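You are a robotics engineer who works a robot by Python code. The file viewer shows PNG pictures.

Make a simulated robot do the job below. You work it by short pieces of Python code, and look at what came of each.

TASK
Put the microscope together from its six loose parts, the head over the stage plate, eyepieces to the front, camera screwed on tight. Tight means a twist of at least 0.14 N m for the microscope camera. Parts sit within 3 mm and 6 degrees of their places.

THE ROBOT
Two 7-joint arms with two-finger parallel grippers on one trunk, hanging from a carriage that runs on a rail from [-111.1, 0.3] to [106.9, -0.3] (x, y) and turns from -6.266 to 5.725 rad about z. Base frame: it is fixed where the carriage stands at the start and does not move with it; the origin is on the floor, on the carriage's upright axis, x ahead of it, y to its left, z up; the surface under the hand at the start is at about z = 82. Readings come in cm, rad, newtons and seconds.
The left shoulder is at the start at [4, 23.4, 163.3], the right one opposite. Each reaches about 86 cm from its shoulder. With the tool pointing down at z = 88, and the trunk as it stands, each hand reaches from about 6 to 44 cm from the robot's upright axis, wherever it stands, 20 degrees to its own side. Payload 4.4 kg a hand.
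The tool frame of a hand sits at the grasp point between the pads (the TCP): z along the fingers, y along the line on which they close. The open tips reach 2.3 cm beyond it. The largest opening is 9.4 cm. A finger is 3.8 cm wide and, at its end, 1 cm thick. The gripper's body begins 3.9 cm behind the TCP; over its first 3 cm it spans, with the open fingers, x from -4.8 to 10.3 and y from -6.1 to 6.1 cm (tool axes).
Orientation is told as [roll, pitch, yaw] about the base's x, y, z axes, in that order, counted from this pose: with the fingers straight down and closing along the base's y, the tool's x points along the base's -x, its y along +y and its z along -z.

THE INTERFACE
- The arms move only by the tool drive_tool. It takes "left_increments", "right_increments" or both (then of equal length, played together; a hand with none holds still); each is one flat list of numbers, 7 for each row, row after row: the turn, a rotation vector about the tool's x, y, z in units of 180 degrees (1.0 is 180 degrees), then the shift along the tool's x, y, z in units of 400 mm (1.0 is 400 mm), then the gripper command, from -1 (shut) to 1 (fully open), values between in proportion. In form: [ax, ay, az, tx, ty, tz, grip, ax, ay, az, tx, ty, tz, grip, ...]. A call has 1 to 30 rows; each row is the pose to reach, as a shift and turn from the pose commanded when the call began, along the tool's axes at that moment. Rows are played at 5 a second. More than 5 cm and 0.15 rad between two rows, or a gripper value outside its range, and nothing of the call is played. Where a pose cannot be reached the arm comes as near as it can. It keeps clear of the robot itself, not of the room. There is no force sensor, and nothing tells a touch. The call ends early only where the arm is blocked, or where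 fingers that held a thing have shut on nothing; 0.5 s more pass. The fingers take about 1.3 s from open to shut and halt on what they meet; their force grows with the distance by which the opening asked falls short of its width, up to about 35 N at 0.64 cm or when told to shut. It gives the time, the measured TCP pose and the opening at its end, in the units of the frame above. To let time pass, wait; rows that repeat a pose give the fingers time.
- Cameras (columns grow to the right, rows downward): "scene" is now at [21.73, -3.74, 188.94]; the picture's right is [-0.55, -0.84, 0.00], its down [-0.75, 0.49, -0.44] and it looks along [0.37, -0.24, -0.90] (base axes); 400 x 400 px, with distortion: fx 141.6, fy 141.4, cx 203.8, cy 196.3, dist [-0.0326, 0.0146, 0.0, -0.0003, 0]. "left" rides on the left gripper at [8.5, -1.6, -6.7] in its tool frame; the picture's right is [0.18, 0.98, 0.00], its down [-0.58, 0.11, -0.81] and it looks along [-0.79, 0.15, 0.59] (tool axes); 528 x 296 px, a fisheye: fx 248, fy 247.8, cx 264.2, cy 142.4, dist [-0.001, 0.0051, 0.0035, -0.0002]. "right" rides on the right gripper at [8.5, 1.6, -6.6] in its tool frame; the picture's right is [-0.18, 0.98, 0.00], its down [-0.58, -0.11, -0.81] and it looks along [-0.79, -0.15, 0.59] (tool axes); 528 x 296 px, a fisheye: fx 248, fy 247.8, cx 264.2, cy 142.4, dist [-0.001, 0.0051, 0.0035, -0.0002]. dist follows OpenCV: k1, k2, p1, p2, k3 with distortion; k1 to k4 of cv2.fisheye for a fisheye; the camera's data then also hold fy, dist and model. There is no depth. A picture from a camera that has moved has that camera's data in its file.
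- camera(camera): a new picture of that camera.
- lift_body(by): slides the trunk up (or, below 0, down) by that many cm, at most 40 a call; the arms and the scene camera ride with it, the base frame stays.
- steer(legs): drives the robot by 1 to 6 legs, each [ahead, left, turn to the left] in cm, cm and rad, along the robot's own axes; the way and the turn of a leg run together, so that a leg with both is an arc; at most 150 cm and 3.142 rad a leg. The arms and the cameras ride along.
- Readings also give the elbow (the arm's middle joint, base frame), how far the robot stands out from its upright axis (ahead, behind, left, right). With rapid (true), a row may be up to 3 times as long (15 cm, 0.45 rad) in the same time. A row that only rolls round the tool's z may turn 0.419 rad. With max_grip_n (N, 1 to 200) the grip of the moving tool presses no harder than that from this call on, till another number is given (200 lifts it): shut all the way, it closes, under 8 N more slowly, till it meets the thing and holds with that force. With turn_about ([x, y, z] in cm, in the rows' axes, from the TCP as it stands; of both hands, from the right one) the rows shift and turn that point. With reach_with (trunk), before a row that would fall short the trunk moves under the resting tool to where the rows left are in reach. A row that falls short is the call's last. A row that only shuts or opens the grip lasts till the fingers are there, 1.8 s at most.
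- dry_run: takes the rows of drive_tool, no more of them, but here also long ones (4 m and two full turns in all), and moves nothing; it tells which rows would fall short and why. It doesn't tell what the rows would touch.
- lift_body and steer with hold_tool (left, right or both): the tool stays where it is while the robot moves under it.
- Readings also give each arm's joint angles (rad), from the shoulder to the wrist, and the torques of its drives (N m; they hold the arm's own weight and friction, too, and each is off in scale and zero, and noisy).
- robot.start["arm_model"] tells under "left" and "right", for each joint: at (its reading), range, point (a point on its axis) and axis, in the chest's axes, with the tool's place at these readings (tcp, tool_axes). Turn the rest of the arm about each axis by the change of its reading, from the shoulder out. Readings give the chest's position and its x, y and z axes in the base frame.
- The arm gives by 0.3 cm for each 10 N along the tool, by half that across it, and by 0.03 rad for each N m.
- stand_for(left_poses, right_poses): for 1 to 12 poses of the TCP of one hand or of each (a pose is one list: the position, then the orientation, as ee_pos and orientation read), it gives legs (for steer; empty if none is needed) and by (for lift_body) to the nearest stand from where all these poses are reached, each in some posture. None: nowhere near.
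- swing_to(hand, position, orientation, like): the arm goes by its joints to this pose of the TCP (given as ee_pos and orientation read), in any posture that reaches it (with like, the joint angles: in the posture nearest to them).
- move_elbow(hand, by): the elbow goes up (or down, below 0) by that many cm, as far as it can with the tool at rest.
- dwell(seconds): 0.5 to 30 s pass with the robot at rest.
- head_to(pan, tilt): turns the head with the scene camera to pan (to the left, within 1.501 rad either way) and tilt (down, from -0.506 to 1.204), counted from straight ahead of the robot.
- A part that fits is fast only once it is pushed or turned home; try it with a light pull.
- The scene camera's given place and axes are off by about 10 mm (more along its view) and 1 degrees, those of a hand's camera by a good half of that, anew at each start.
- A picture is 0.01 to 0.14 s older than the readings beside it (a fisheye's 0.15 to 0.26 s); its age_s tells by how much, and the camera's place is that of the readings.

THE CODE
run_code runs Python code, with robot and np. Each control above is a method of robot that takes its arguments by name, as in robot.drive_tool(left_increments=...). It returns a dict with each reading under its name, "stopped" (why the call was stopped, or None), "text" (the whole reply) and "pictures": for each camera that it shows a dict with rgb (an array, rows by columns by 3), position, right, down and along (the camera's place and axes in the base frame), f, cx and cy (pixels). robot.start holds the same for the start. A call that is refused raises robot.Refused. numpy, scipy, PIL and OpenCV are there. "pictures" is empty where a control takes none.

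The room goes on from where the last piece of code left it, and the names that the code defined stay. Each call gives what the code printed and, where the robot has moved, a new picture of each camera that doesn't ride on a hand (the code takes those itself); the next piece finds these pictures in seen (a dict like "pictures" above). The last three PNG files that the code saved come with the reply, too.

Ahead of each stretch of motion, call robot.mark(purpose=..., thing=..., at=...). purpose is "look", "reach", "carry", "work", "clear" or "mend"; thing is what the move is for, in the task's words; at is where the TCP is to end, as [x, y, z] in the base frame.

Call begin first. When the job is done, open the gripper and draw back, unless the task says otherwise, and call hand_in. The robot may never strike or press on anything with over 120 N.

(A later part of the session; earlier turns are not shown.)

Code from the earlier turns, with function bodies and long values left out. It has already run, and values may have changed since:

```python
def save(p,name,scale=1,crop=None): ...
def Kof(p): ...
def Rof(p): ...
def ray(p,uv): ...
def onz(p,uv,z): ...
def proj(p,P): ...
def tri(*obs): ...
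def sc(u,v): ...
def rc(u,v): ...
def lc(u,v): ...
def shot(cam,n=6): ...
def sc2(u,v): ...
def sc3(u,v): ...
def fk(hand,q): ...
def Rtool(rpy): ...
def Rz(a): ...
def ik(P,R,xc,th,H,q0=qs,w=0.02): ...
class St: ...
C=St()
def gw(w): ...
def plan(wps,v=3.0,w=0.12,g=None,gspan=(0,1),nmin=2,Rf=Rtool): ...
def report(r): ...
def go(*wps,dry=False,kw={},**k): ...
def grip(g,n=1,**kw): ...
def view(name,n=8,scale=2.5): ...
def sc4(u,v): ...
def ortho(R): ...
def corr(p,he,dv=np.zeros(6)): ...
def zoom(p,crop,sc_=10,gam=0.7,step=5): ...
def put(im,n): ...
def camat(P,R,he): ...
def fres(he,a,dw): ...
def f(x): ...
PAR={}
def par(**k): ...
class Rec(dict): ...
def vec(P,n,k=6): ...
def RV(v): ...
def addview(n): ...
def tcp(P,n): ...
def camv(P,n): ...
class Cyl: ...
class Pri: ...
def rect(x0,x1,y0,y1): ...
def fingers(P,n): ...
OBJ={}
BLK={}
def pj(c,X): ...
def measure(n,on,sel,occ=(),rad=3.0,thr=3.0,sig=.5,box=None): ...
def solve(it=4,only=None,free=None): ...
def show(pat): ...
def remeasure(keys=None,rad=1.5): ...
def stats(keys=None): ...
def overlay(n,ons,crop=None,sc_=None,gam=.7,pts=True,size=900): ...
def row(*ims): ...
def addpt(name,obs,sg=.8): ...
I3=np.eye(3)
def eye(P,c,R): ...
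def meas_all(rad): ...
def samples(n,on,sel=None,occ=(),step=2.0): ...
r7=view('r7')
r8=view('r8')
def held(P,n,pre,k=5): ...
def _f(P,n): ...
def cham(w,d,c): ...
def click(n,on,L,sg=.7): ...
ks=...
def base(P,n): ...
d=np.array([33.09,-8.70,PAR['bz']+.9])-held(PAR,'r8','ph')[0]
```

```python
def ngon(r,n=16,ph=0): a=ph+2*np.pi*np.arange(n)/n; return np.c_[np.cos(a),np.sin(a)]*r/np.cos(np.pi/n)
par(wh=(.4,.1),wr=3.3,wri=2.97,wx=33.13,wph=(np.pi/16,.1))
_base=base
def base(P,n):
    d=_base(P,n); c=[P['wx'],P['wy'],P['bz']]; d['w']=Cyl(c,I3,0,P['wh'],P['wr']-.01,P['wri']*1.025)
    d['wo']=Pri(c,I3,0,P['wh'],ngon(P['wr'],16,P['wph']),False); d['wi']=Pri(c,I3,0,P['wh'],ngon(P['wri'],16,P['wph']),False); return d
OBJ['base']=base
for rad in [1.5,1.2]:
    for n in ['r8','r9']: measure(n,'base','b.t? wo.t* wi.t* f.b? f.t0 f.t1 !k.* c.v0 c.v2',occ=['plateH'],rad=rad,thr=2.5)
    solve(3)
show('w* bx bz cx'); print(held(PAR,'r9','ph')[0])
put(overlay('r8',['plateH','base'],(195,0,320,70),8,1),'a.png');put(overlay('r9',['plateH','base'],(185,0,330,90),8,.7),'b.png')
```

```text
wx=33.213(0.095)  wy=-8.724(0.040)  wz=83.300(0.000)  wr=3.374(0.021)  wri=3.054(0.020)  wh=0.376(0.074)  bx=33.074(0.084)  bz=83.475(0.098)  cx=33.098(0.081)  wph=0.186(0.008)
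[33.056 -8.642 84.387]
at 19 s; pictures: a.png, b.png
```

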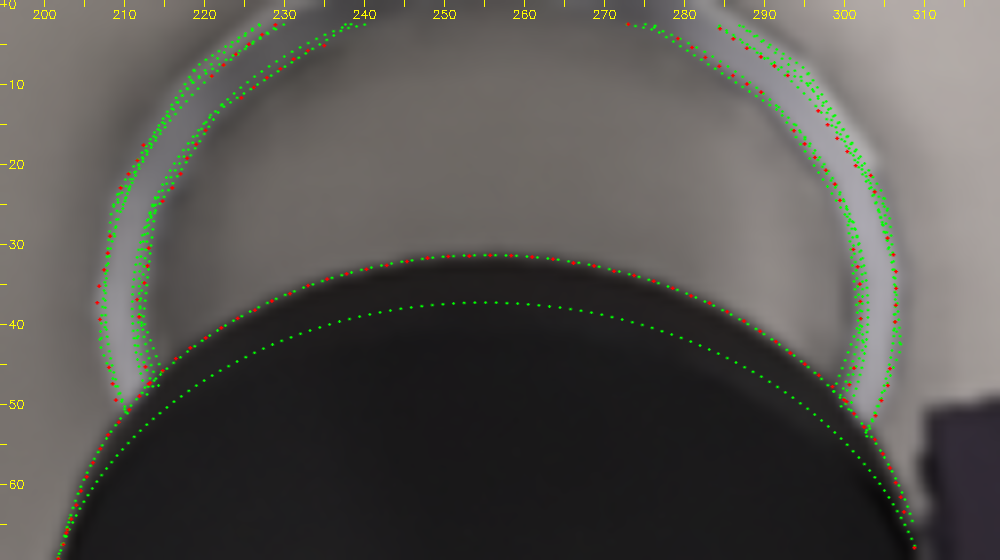

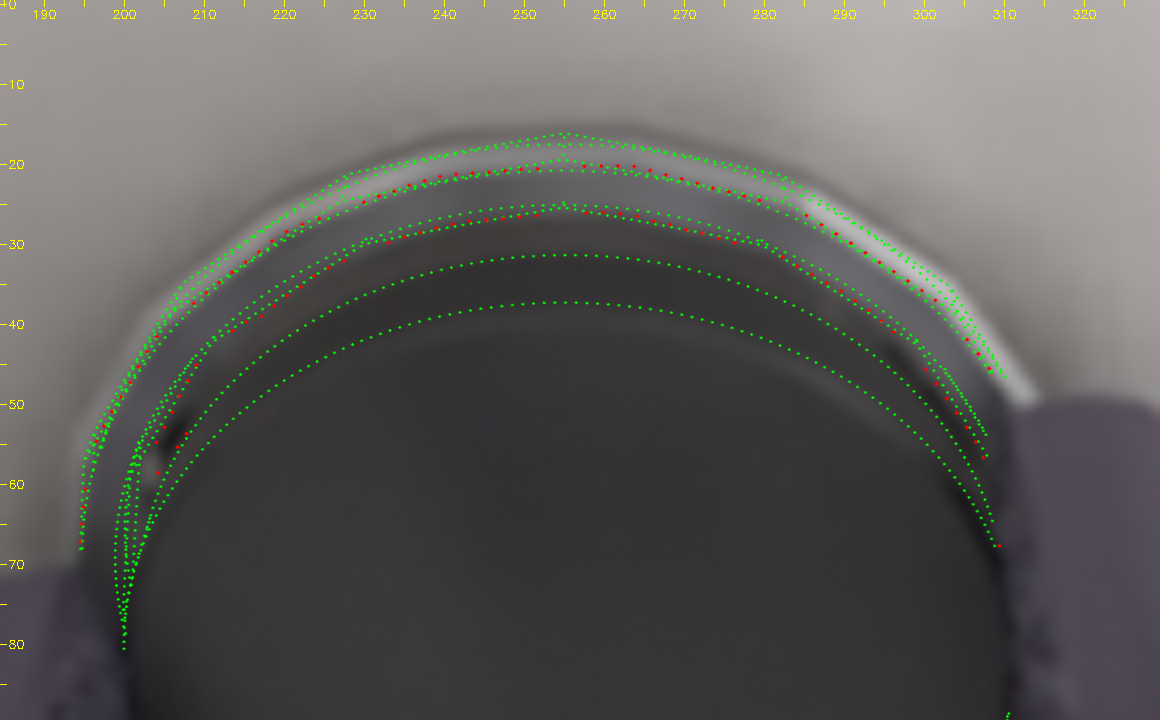

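```python
OBJ['base']=base=_base
for n in ['r8','r9']: measure(n,'base','b.t? f.b? f.t0 f.t1 !k.* c.v0 c.v2',occ=['plateH'],rad=1.5,thr=2.5)
p0=C.p.copy()
r=go((p0+[.09,-.07,-.3],(0,0,0)),(p0+[.09,-.07,-.92],(0,0,0)),v=.4)
r10=view('r10'); addview('r10')
for rad in [3,1.5]:
    measure('r10','base','b.t? f.b? f.t0 f.t1 !k.* c.v0 c.v2',occ=['plateH'],rad=rad,thr=2.5); solve(3,free='vr10*')
print(tcp(PAR,'r10')[0],held(PAR,'r10','ph')[0],PAR['bz'])
put(overlay('r10',['plateH','base'],(185,0,330,130),8,.7),'b.png')
```

```text
t=19.7 stop=None cmd=[33.323 -8.826 86.238] [0. 0. 0.] err=[-0.173  0.136  0.592] rot=[ 0.     0.002 -0.001] w=5.69
   fk-cmd [-0.029  0.123  0.58 ] elbow [10.61, -24.79, 119.8] out [43.7, 19.7, 58.4, 31.8] chest [21.97, -0.11, 154.33] [21.85, 0.05, 0.005]
   q [-0.494  0.079 -0.531  1.576 -0.201 -1.115  0.599] tau [-3.25, -2.11, -1.25, 3.15, 0.08, 0.34, -0.12]
[33.235 -8.635 86.693] [33.195 -8.686 83.804] 83.47452131507679
at 20 s; pictures: scene, r.png, b.png
```

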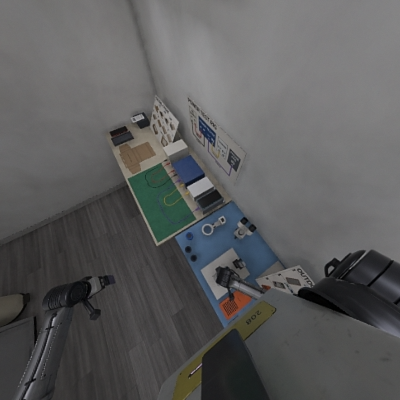

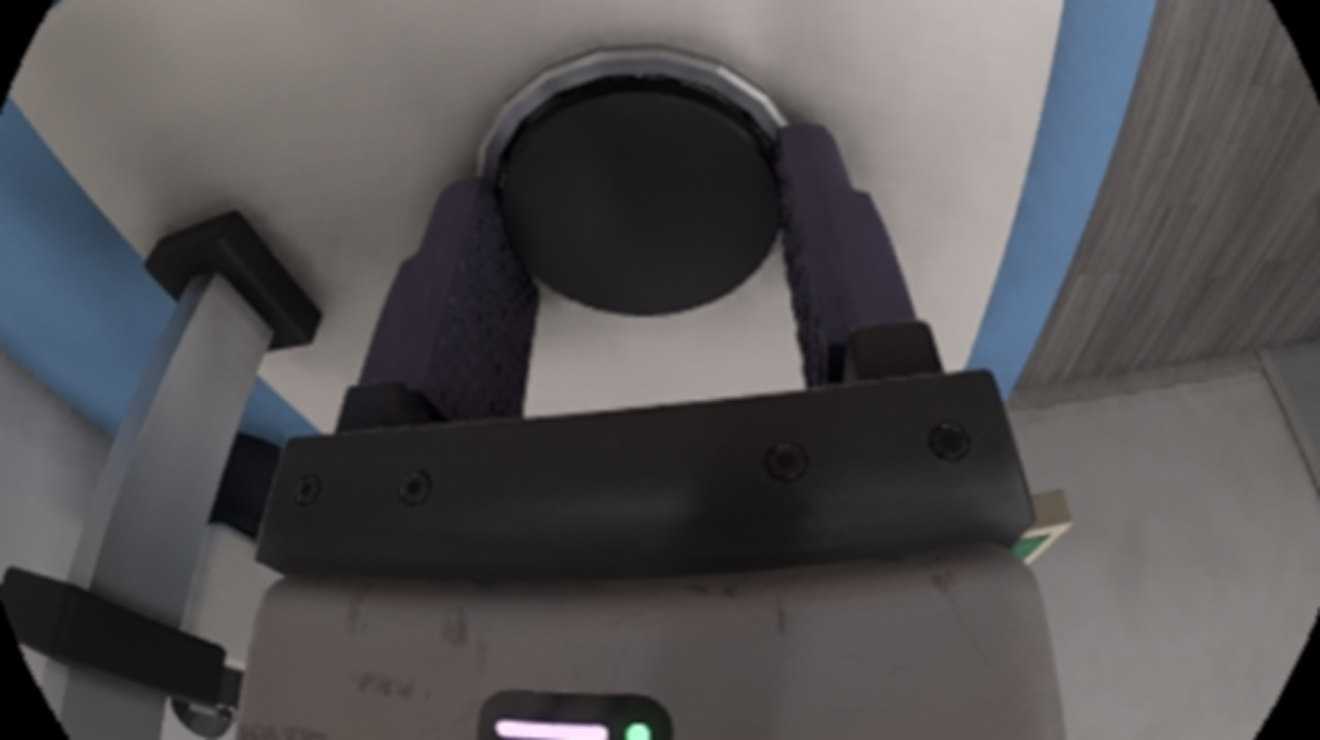

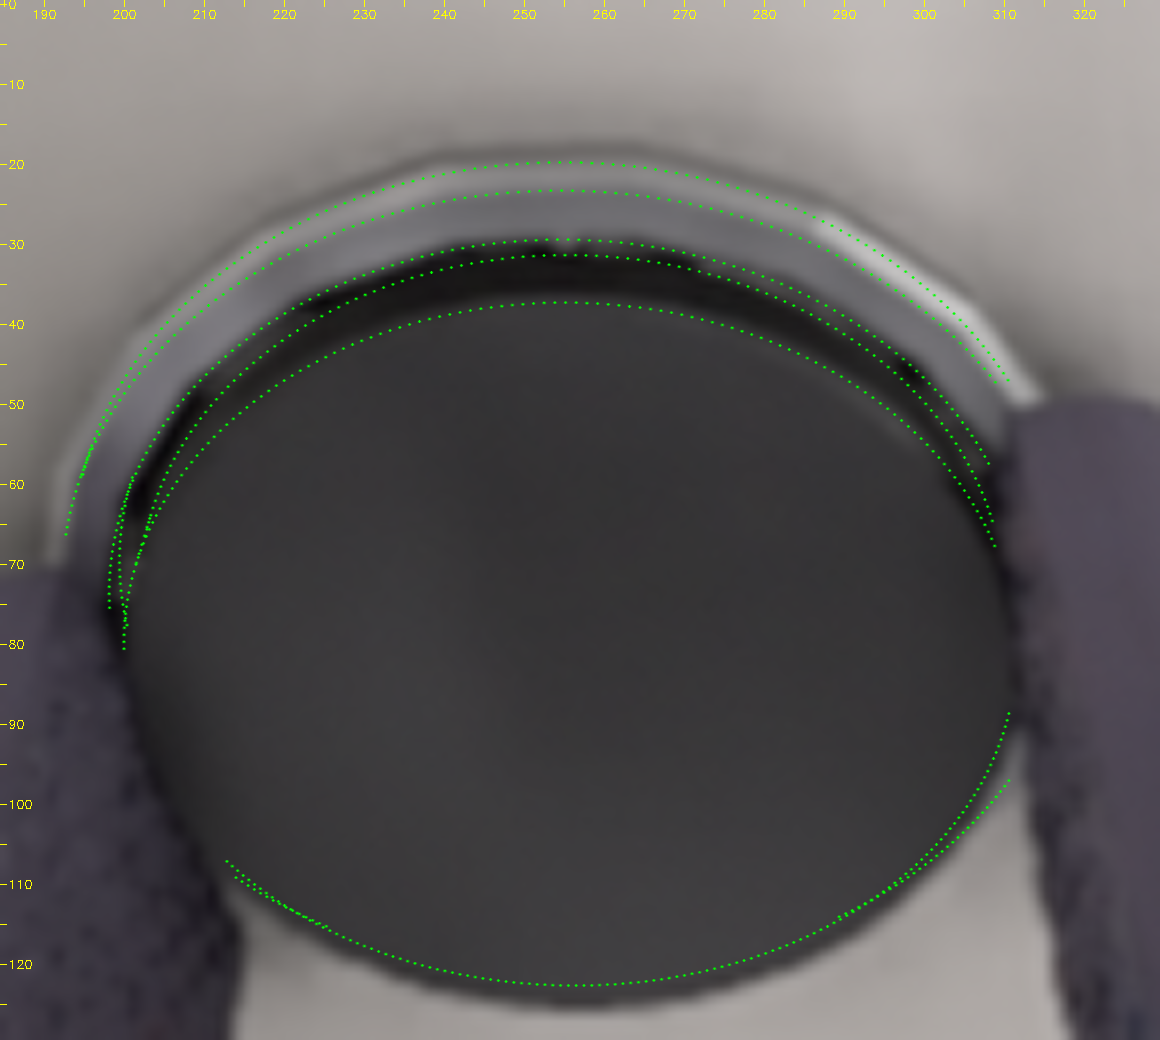

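```python
p0=C.p.copy()
r=go((p0+[-.02,0,.48],(0,0,0)),(p0+[-.10,-.01,.46],(0,0,0)),v=.3)
r11=view('r11'); addview('r11')
par(wx=33.09,wy=-8.71,wh=.5,wri=2.99,wr=3.3)
for rad in [3,1.5]:
    measure('r11','base','b.t? f.b? f.t0 f.t1 !k.* c.v0 c.v2',occ=['plateH'],rad=rad,thr=2.5); solve(3,free='vr11*')
print(tcp(PAR,'r11')[0],held(PAR,'r11','ph')[0],PAR['bz'])
put(overlay('r11',['plateH','base'],(185,0,330,130),8,.7),'b.png')
```

```text
t=20.6 stop=None cmd=[33.223 -8.836 86.698] [0. 0. 0.] err=[-0.093  0.076  0.002] rot=[ 0.002  0.001 -0.001] w=5.69
   fk-cmd [0.161 0.213 0.244] elbow [10.48, -24.77, 120.32] out [43.7, 19.8, 58.5, 31.8] chest [22.13, -0.03, 154.38] [21.86, 0.05, 0.005]
   q [-0.497  0.08  -0.531  1.58  -0.201 -1.114  0.597] tau [-4.71, -1.71, -1.78, 8.02, -0.22, -0.01, -0.07]
[33.209 -8.628 86.685] [33.173 -8.678 83.796] 83.47452131507679
at 21 s; pictures: scene, r.png, b.png
```

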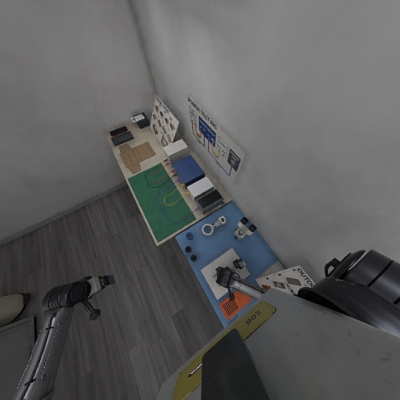

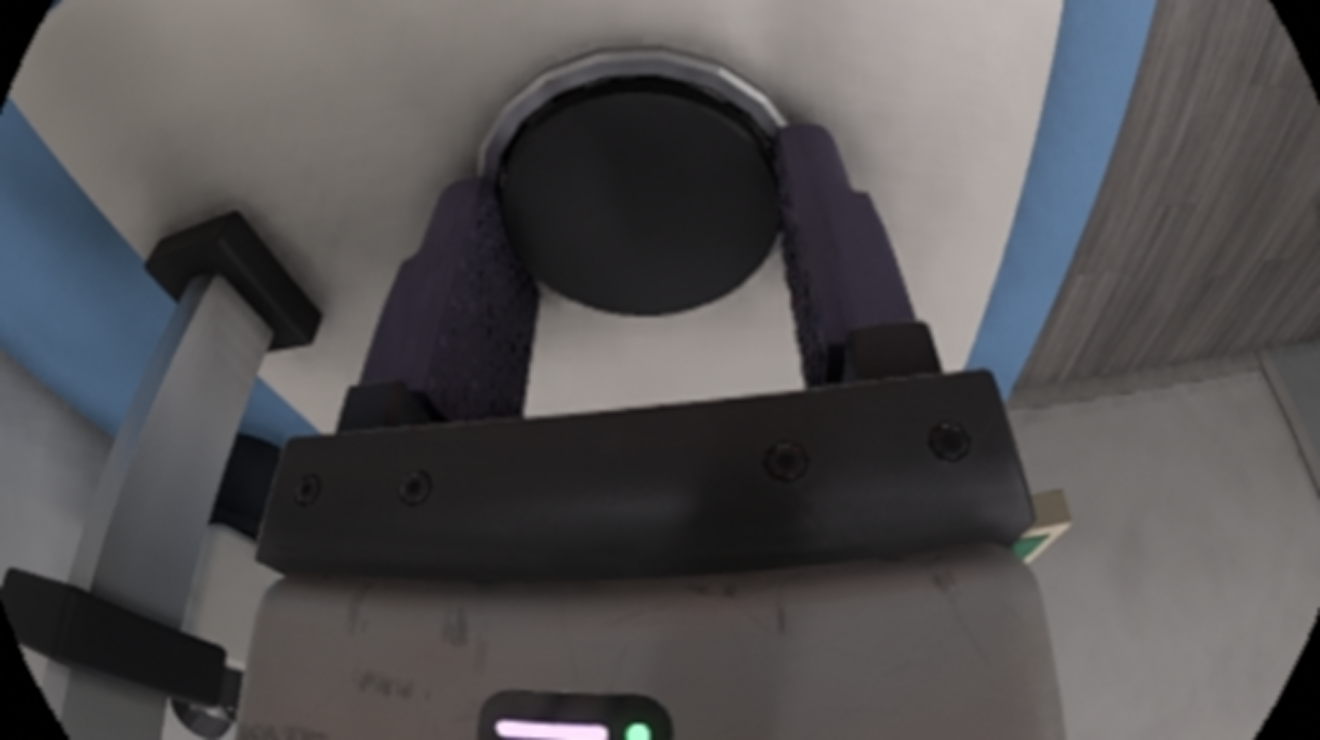

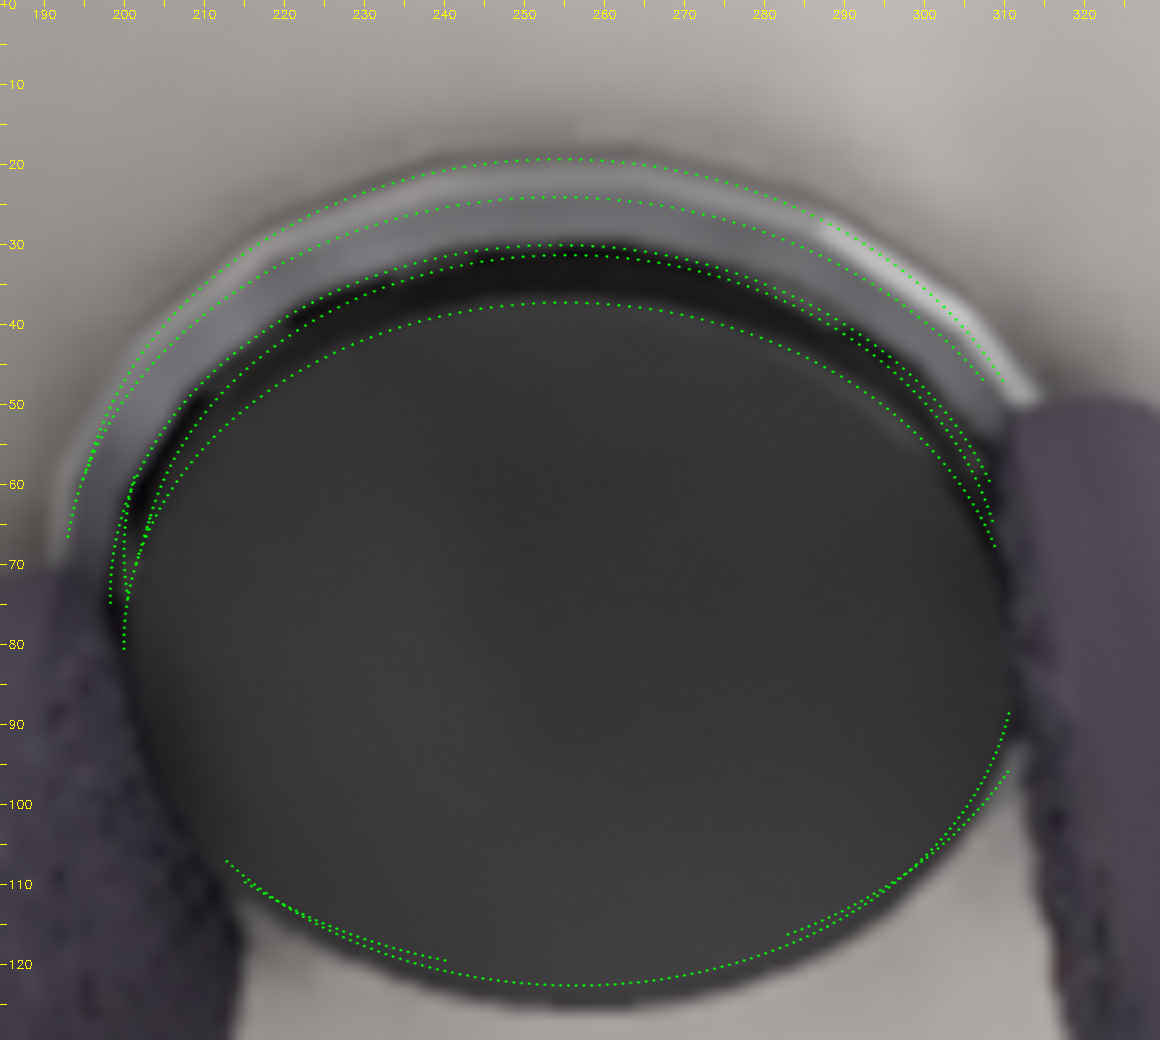

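```python
r=go((C.p+[-.04,-.02,.17],(0,0,0)),v=.3)
r12=view('r12'); addview('r12')
for rad in [3,1.5]:
    measure('r12','base','b.t? f.b? f.t0 f.t1 !k.* c.v0 c.v2',occ=['plateH'],rad=rad,thr=2.5); solve(3,free='vr12*')
print(tcp(PAR,'r12')[0],held(PAR,'r12','ph')[0],PAR['bz'])
put(overlay('r12',['plateH','base'],(185,0,330,130),8,.7),'b.png')
```

```text
t=21.2 stop=None cmd=[33.183 -8.856 86.868] [0. 0. 0.] err=[-0.083  0.076  0.042] rot=[ 0.002 -0.001 -0.001] w=5.69
   fk-cmd [0.108 0.002 0.127] elbow [10.54, -24.85, 120.05] out [43.7, 19.9, 58.5, 31.9] chest [22.14, -0.02, 154.39] [21.86, 0.05, 0.005]
   q [-0.501  0.084 -0.529  1.585 -0.201 -1.114  0.597] tau [-5.33, -1.5, -1.64, 8.52, -0.09, -0.14, -0.13]
[33.107 -8.7   86.706] [33.072 -8.748 83.817] 83.47452131507679
at 21 s; pictures: scene, r.png, b.png
```

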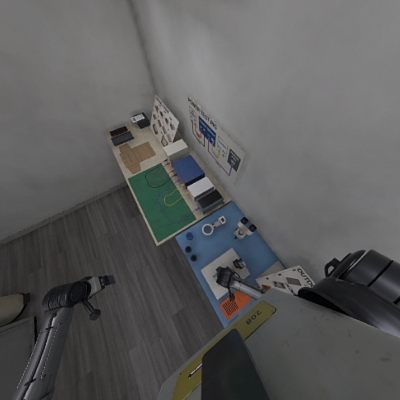

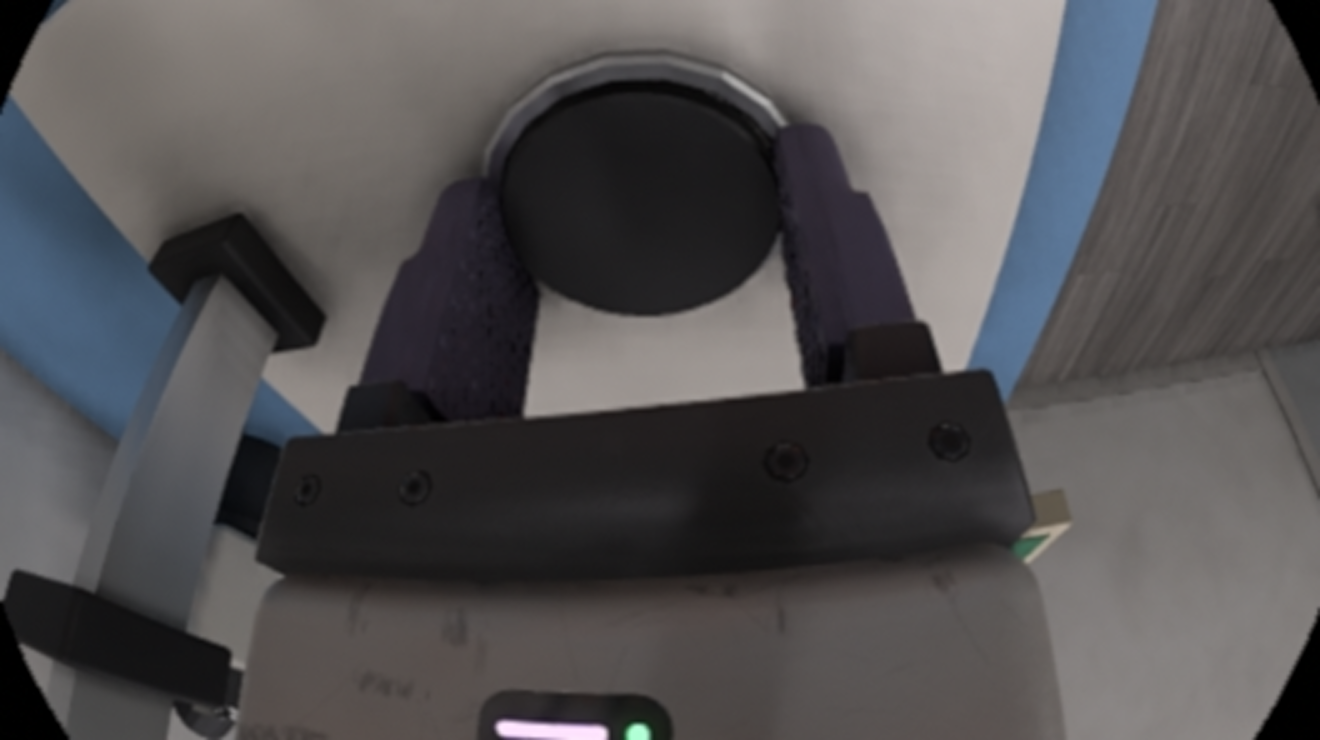

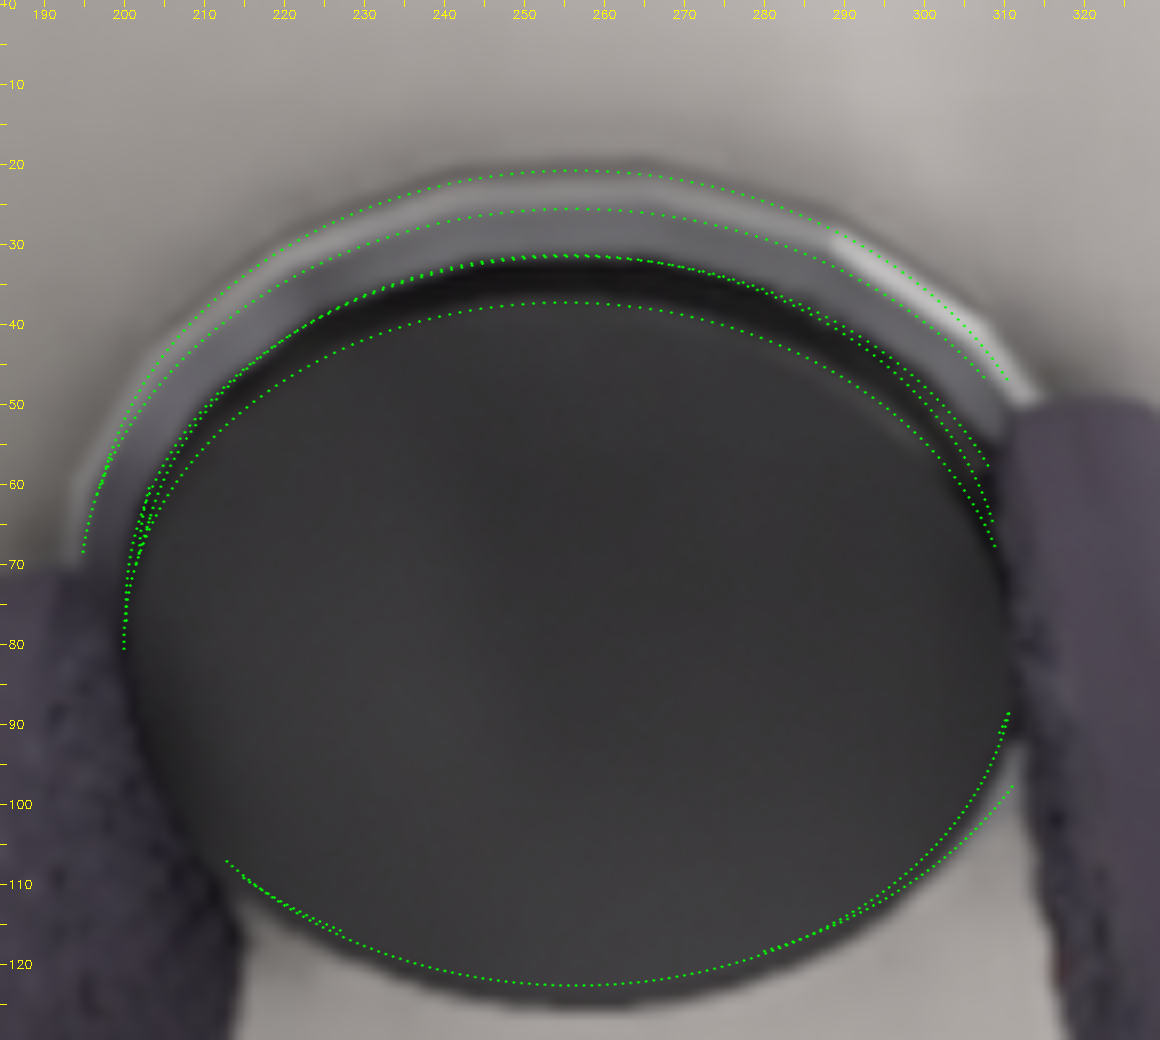

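```python
robot.mark(purpose='clear',thing='stage plate',at=[33.1,-8.75,87.6])
r=grip(gw(6.4))
r13=view('r13'); addview('r13')
for rad in [3,1.5]:
    measure('r13','base','b.t? f.b? f.t0 f.t1 !k.* c.v0 c.v2',occ=['plateH'],rad=rad,thr=2.5); solve(3,free='vr13*')
par(sx=33.09,sy=-8.72,sz=(0,1))
OBJ['plateS']=lambda P,n:{'p':Cyl([P['sx'],P['sy'],P['bz']+P['sz']],I3,0,P['plh'],P['plr'])}
print(tcp(PAR,'r13')[0])
put(overlay('r13',['plateS','base'],(185,0,330,130),8,.7),'b.png')
```

```text
t=22.2 stop=None cmd=[33.183 -8.856 86.868] [0. 0. 0.] err=[0.057 0.056 0.082] rot=[ 0.002 -0.001 -0.001] w=6.37
   fk-cmd [ 0.108 -0.018  0.137] elbow [10.41, -25.25, 120.06] out [43.7, 19.9, 58.5, 31.9] chest [22.14, -0.04, 154.4] [21.86, 0.05, 0.005]
   q [-0.501  0.084 -0.529  1.585 -0.201 -1.114  0.597] tau [-3.73, -3.14, -2.28, 8.45, 0.0, -0.03, -0.08]
[33.05  -8.796 86.793]
at 22 s; pictures: scene, r.png, b.png
```

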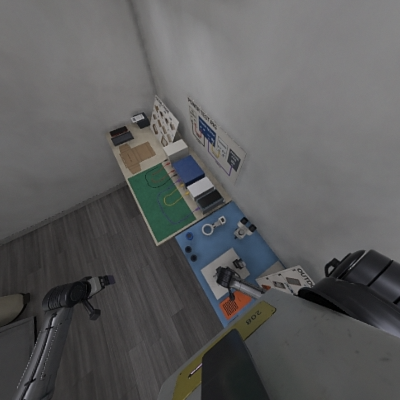

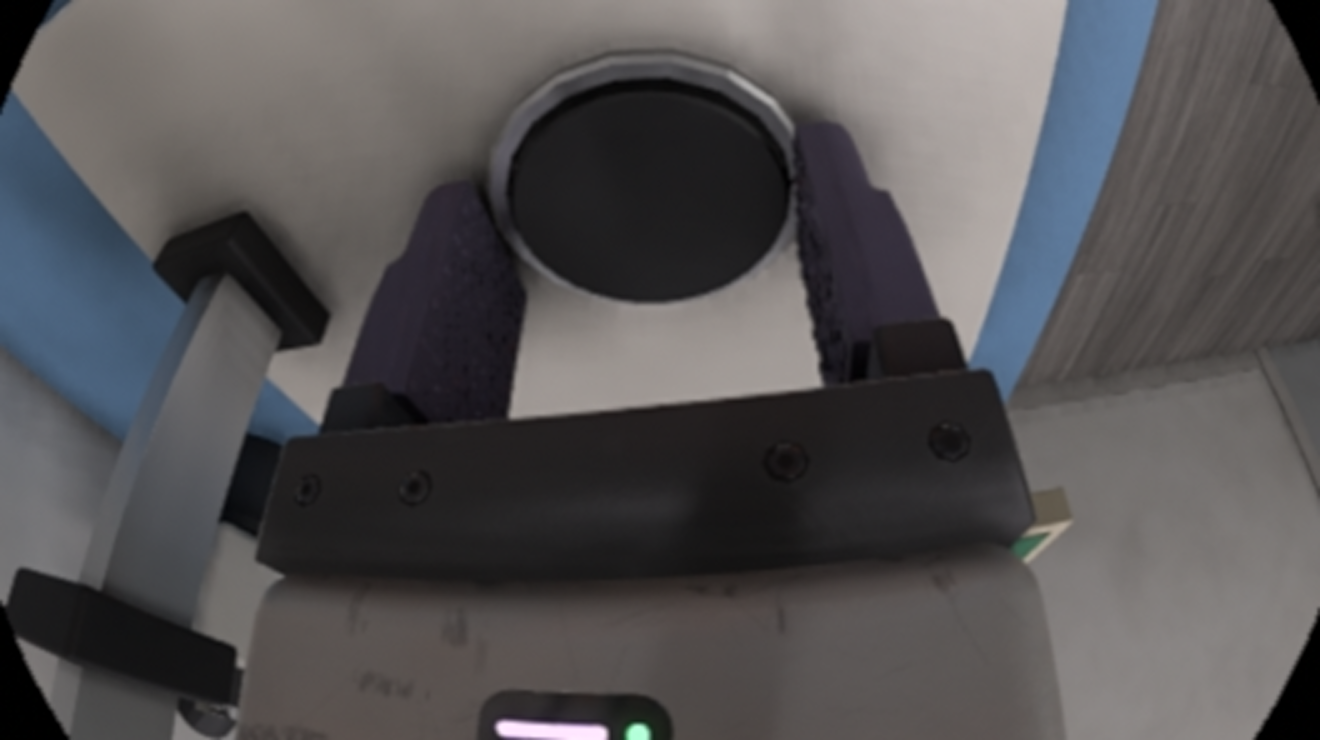

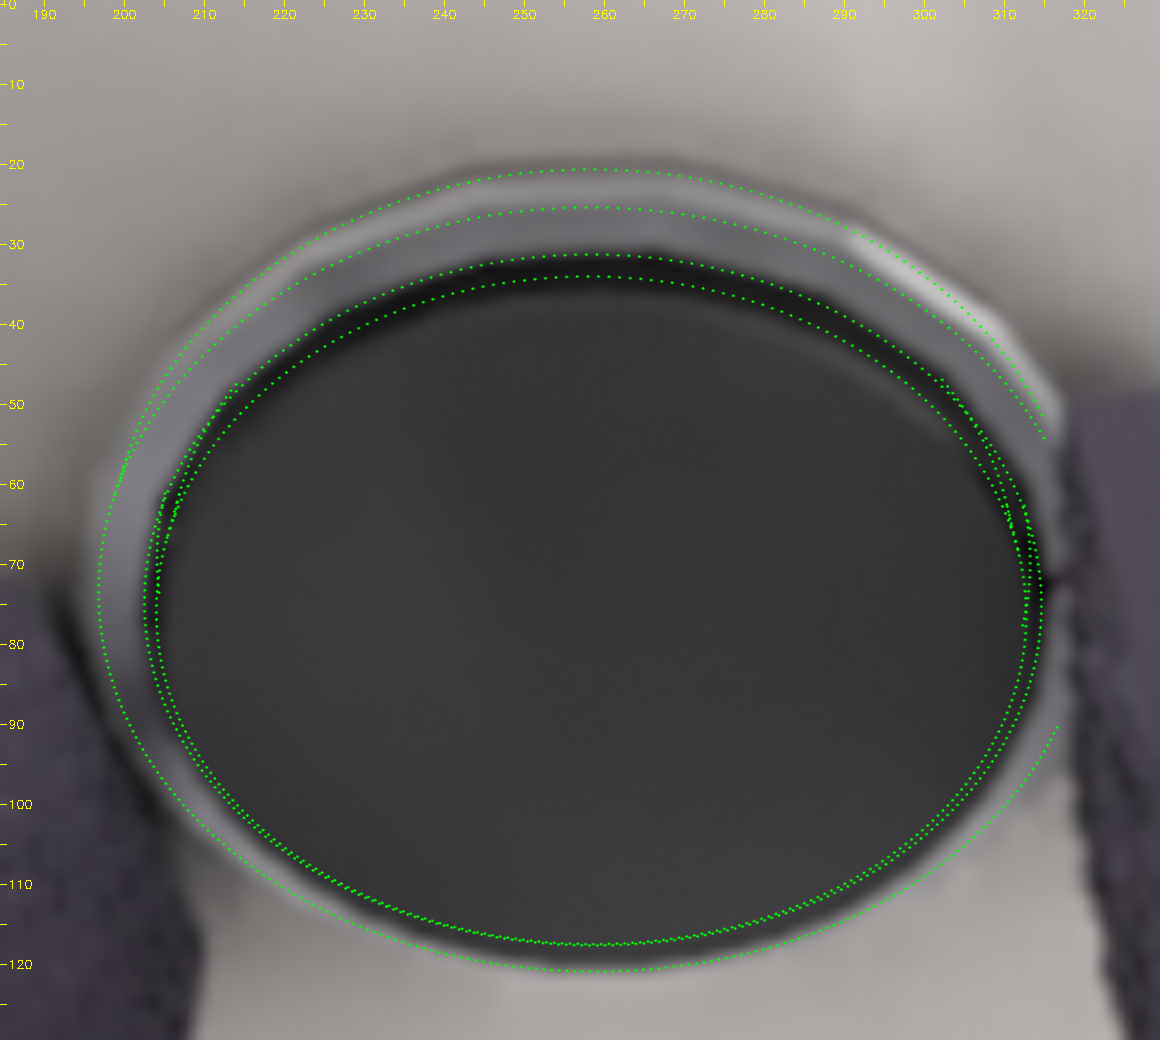

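```python
for rad in [3,1.5]:
    measure('r13','plateS','p.t',rad=rad,thr=1.5,box=lambda u,v:v>85); solve(3,only=[('r13','plateS')],free='sy sz')
show('s?')
robot.mark(purpose='work',thing='stage plate',at=[33.1,-8.7,86.7])
r=go(((33.18,-8.8,87.5),(0,0,0)),((33.18,-8.8,87.7),(0,0,0)),v=.3,g=gw(3.0),gspan=(.3,1),nmin=6)
r=go(((33.18,-8.8,86.05),(0,0,0)),v=.5)
r14=view('r14'); addview('r14')
for rad in [3,1.5]:
    measure('r14','base','b.t? f.b? f.t0 f.t1 !k.* c.v0 c.v2',rad=rad,thr=2.5); solve(3,free='vr14*')
for rad in [3,1.5]:
    measure('r14','plateS','p.t',rad=rad,thr=1.5,box=lambda u,v:v>85); solve(3,only=[('r14','plateS')],free='sy sz')
show('s?');print(tcp(PAR,'r14')[0])
put(overlay('r14',['plateS','base'],(185,0,330,130),8,.7),'b.png')
```

```text
sx=33.090(0.000)  sy=-8.667(0.006)  sz=0.263(0.006)
t=24.6 stop=None cmd=[33.18 -8.8  87.7 ] [0. 0. 0.] err=[-0.13  0.03  0.11] rot=[ 0.002  0.001 -0.001] w=3.01
   fk-cmd [0.036 0.068 0.17 ] elbow [9.94, -25.13, 120.43] out [43.7, 20.3, 58.5, 31.9] chest [22.14, -0.04, 154.4] [21.86, 0.05, 0.005]
   q [-0.513  0.086 -0.531  1.62  -0.202 -1.138  0.593] tau [-4.62, -2.54, -2.1, 8.9, 0.03, -0.02, -0.1]
t=26.1 stop=None cmd=[33.18 -8.8  86.05] [0. 0. 0.] err=[-0.08 -0.07  0.9 ] rot=[ 0.     0.001 -0.001] w=3.02
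   fk-cmd [-0.084  0.079  1.008] elbow [10.5, -24.82, 120.22] out [43.6, 20.0, 58.4, 31.8] chest [22.02, -0.1, 154.32] [21.85, 0.05, 0.005]
   q [-0.503  0.079 -0.529  1.588 -0.204 -1.121  0.595] tau [-3.56, -1.28, -0.65, -3.0, 0.14, 0.87, -0.07]
sx=33.090(0.000)  sy=-8.670(0.033)  sz=0.250(0.009)
[33.12  -8.722 87.003]
at 26 s; pictures: scene, r.png, b.png
```

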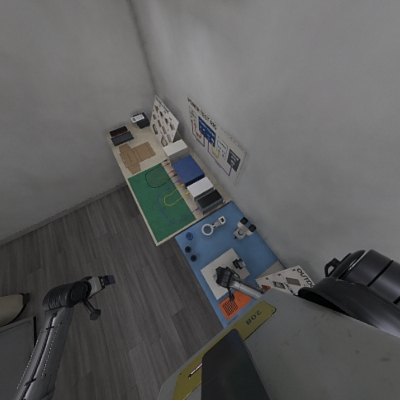

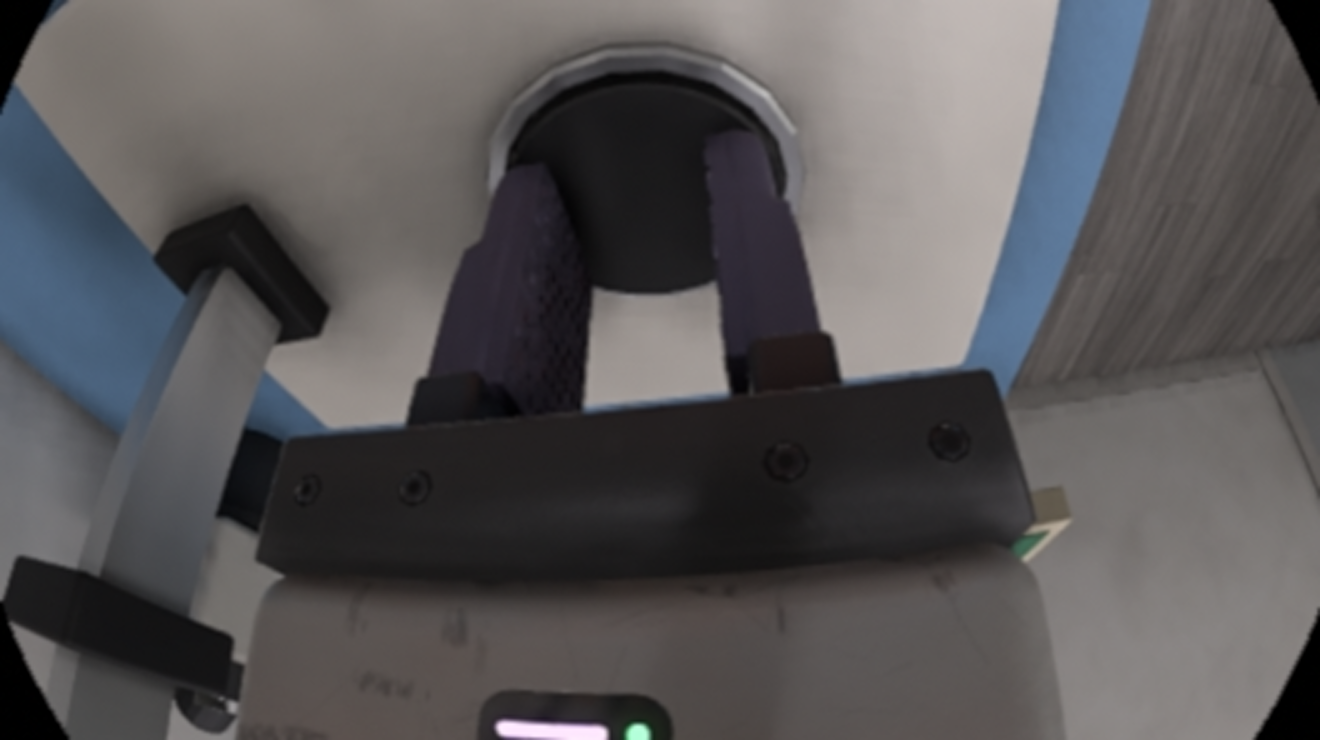

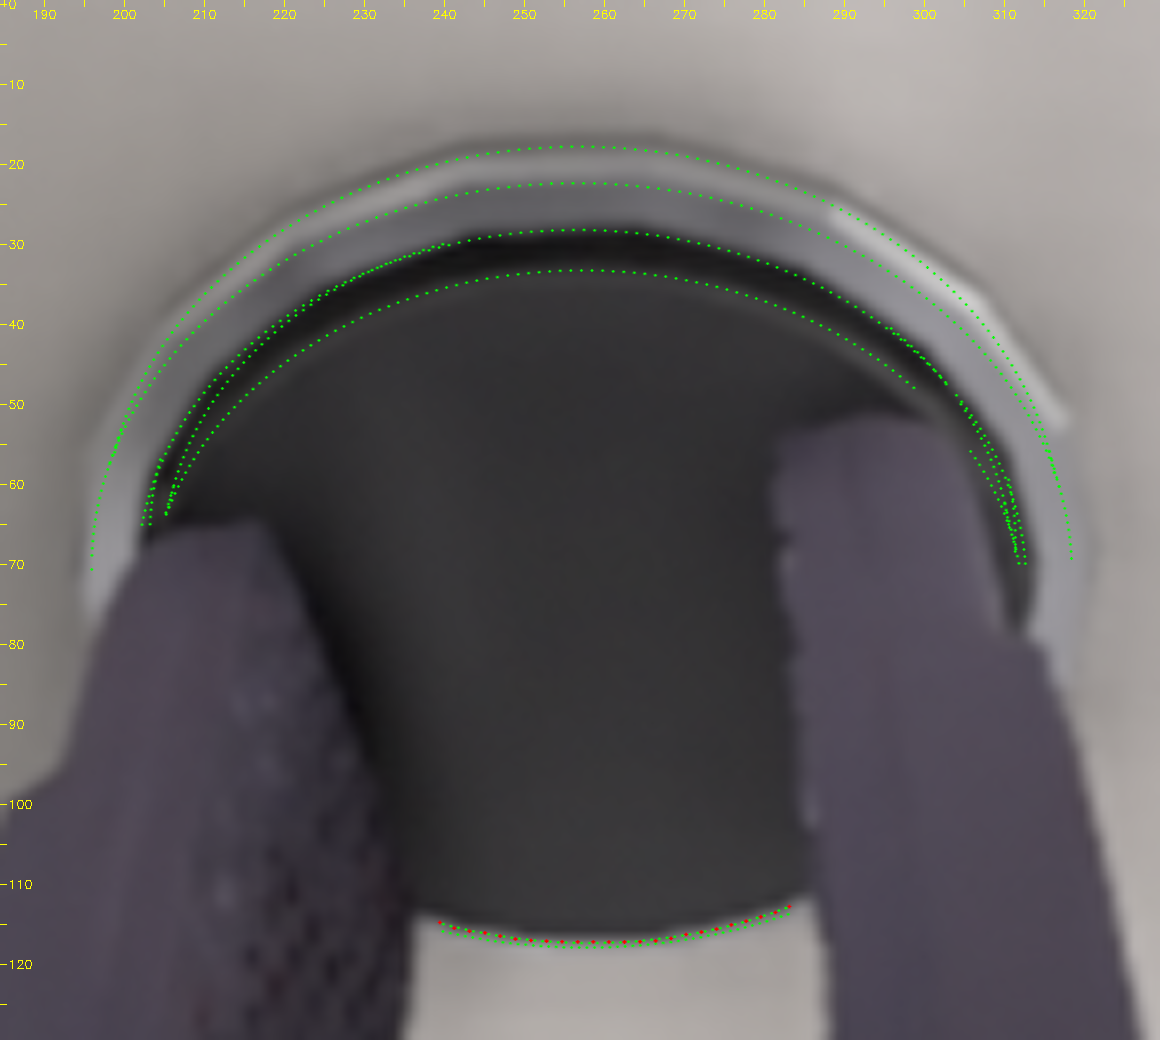

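```python
par(bz2=83.5)
def base(P,n):
    R=Rz(P['byaw']); c=[P['cx'],P['cy'],0]
    return {'b':Pri([P['bx'],P['by'],0],R,P['zt'],P['bz'],rect(-P['bw'],P['bw'],-P['bl'],P['bl'])),
    'f':Pri([P['kx'],P['fy'],0],R,P['bz2'],P['fz'],rect(-P['fw'],P['fw'],-P['fd'],P['fd'])),'k':Pri([P['kx'],P['ky'],0],R,P['kz0'],P['kz1'],rect(-P['kw'],P['kw'],-P['kd'],P['kd'])),'c':Pri(c,R,P['fz'],P['cz'],rect(-P['cw'],P['cw'],-P['cd'],P['cd']))}
par(fz=84.7,kx=33.09); OBJ['base']=base
for k in [('r13','plateS'),('r14','plateS'),('r10','base'),('r11','base'),('r12','base'),('r13','base')]: BLK.pop(k,None)
for i in range(2):
    for n in ['r8','r9','r14']: measure(n,'base','b.t? !f.* f.b? f.t0 f.t1 !k.* c.v0 c.v2'.replace('!f.*','f.v0 f.v2'),occ=['plateH'],rad=1.5,thr=2.5)
    measure('r1','base','b.t? f.b? f.t0 f.t1 f.v0 f.v2 k.b? k.t0 k.t1 k.v0 c.v0 c.v2',rad=2,thr=5)
    solve(3)
show('he? zt b* c* f? k*')
put(row(zoom(r14,(50,70,145,150),7),zoom(r7,(25,0,80,25),8)),'a.png')
# bracket
par(ax=59.9,ay=-16.9,ayaw=(0.03,.3),aL=11.64,aro=3.6,ari=2.45,ah=2.4,abw=1.1,abh=2.4,asw=2.2,asd=1.85,ash=4.5,aiw=1.35,aid=1.0,ac=1.0,aic=.5)
def brk(P,c,R):
    c=np.array(c); s=c+R@[0,-P['aL'],0]; w,d,k=P['asw'],P['asd'],P['ac']; wi,di,ki=P['aiw'],P['aid'],P['aic']
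    return {'r':Cyl(c,R,0,P['ah'],P['aro'],P['ari']),'m':Pri(c,R,0,P['abh'],rect(-P['abw'],P['abw'],-P['aL']+d,-P['aro']+.3)),
    's':Pri(s,R,0,P['ash'],[(-w+k,-d),(w,-d),(w,d),(-w,d),(-w,-d+k)]),'h':Pri(s,R,P['ash']-.001,P['ash'],[(-wi+ki,-di),(wi,-di),(wi,di),(-wi,di),(-wi,-di+ki)],False)}
OBJ['brk']=lambda P,n:brk(P,[P['ax'],P['ay'],P['zt']],Rz(P['ayaw']))
put(row(overlay('r0',['brk'],size=600),overlay('r4',['brk'],(65,130,160,220),6)),'b.png');put(row(overlay('r2',['brk'],sc_=5),overlay('r3',['brk'],sc_=4)),'c.png')
```

```text
he0=-0.216(0.075)  he1=0.314(0.026)  he2=-0.805(0.087)  he3=-0.007(0.001)  he4=0.001(0.002)  he5=0.004(0.001)  fa=1.780(0.022)  zt=81.849(0.097)  bx=33.074(0.083)  by=-11.730(0.037)  bw=8.958(0.031)  bl=11.979(0.028)  byaw=-0.004(0.002)  bz=83.467(0.096)  cx=33.092(0.082)  cy=-19.992(0.045)  cw=1.289(0.015)  cd=0.600(0.022)  cch=0.600(0.000)  cz=100.892(0.116)  fw=2.143(0.009)  fd=1.734(0.011)  fh=1.228(0.031)  kw=2.129(0.013)  kd=1.762(0.019)  kz0=93.187(0.092)  kz1=94.629(0.092)  fy=-20.322(0.048)  ky=-20.318(0.049)  bz2=83.619(0.099)  fz=84.694(0.098)  kx=33.068(0.081)
at 26 s; pictures: a.png, b.png, c.png
```

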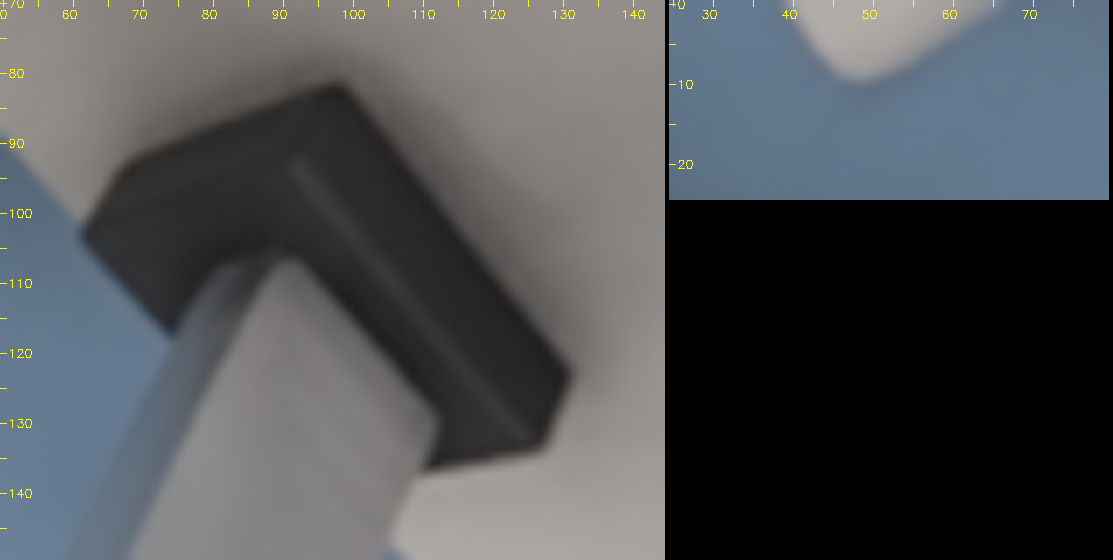

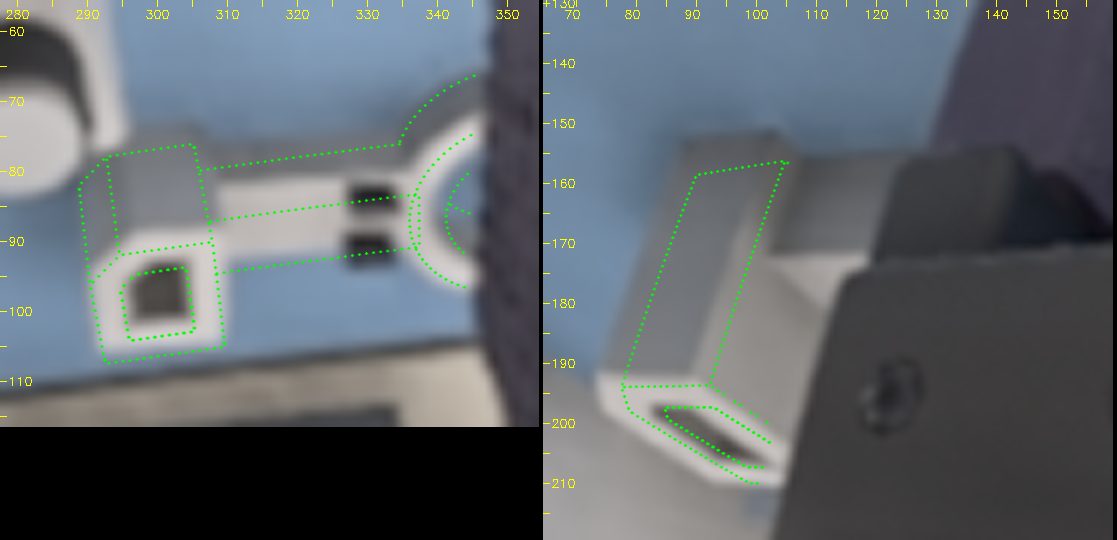

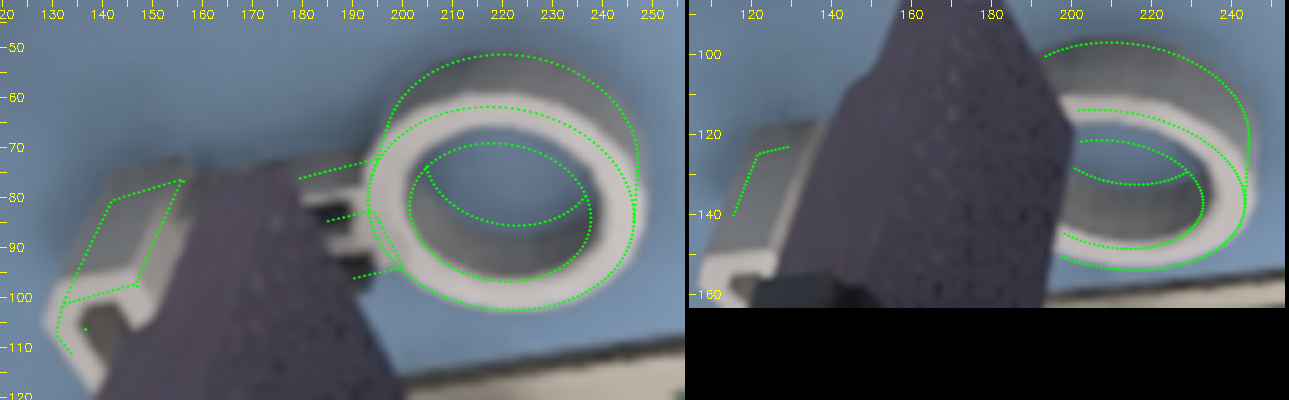

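```python
robot.mark(purpose='work',thing='stage plate',at=[33.1,-8.7,87.0])
r=go(((33.18,-8.77,87.35),(0,0,0)),((33.18,-8.77,87.55),(0,0,0)),v=.4,g=gw(6.4),gspan=(.45,1),nmin=7)
r=go(((33.18,-8.77,86.62),(0,0,0)),v=.5)
r=grip(-1,max_grip_n=3)
r=go(((33.18,-8.77,87.08),(0,0,0)),v=.2)
r15=view('r15'); addview('r15')
for rad in [3,1.5]:
    measure('r15','base','b.t? f.b? f.t0 f.t1 !k.* c.v0 c.v2',rad=rad,thr=2.5); solve(3,free='vr15*')
for rad in [5,1.5]:
    measure('r15','plateS','p.t',rad=rad,thr=1.5,box=lambda u,v:v>95); solve(3,only=[('r15','plateS')],free='sy sz')
show('s?');print(tcp(PAR,'r15')[0])
put(overlay('r15',['plateS','base'],(185,0,330,130),8,.7),'b.png')
```

```text
t=27.7 stop=None cmd=[33.18 -8.77 87.55] [0. 0. 0.] err=[-0.16  0.14 -0.05] rot=[ 0.     0.001 -0.001] w=6.4
   fk-cmd [-0.24   0.107  0.014] elbow [10.08, -25.04, 120.22] out [43.7, 20.3, 58.5, 31.7] chest [21.89, -0.06, 154.32] [21.86, 0.05, 0.005]
   q [-0.511  0.08  -0.529  1.609 -0.208 -1.134  0.593] tau [-3.52, -3.4, -2.34, 9.41, -0.1, -0.06, -0.11]
t=28.5 stop=None cmd=[33.18 -8.77 86.62] [0. 0. 0.] err=[-0.02  0.09  0.09] rot=[ 0.     0.001 -0.001] w=6.4
   fk-cmd [-0.175  0.131  0.134] elbow [10.58, -24.68, 120.21] out [43.7, 19.9, 58.5, 31.6] chest [21.9, -0.06, 154.33] [21.86, 0.05, 0.005]
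   q [-0.499  0.075 -0.527  1.574 -0.206 -1.112  0.597] tau [-3.23, -3.25, -2.01, 8.22, -0.01, 0.08, -0.1]
t=30.1 stop=None cmd=[33.18 -8.77 86.62] [0. 0. 0.] err=[0.   0.05 0.09] rot=[ 0.     0.001 -0.001] w=5.73
   fk-cmd [-0.175  0.131  0.124] elbow [10.58, -24.68, 120.21] out [43.7, 19.9, 58.5, 31.6] chest [21.9, -0.06, 154.32] [21.86, 0.05, 0.005]
   q [-0.499  0.075 -0.527  1.574 -0.206 -1.112  0.595] tau [-4.22, -2.75, -2.24, 8.66, 0.06, 0.02, -0.1]
t=31.4 stop=None cmd=[33.18 -8.77 87.08] [0. 0. 0.] err=[0.09 0.09 0.  ] rot=[ 0.     0.001 -0.001] w=5.74
   fk-cmd [-0.148  0.089  0.048] elbow [10.25, -24.77, 120.29] out [43.7, 20.0, 58.5, 31.6] chest [21.89, -0.06, 154.33] [21.86, 0.05, 0.005]
   q [-0.504  0.077 -0.527  1.59  -0.208 -1.122  0.593] tau [-4.77, -3.27, -2.33, 8.65, -0.11, 0.03, -0.07]
sx=33.090(0.000)  sy=-8.693(0.008)  sz=0.628(0.006)
[33.198 -8.665 86.909]
at 31 s; pictures: scene, r.png, b.png
```

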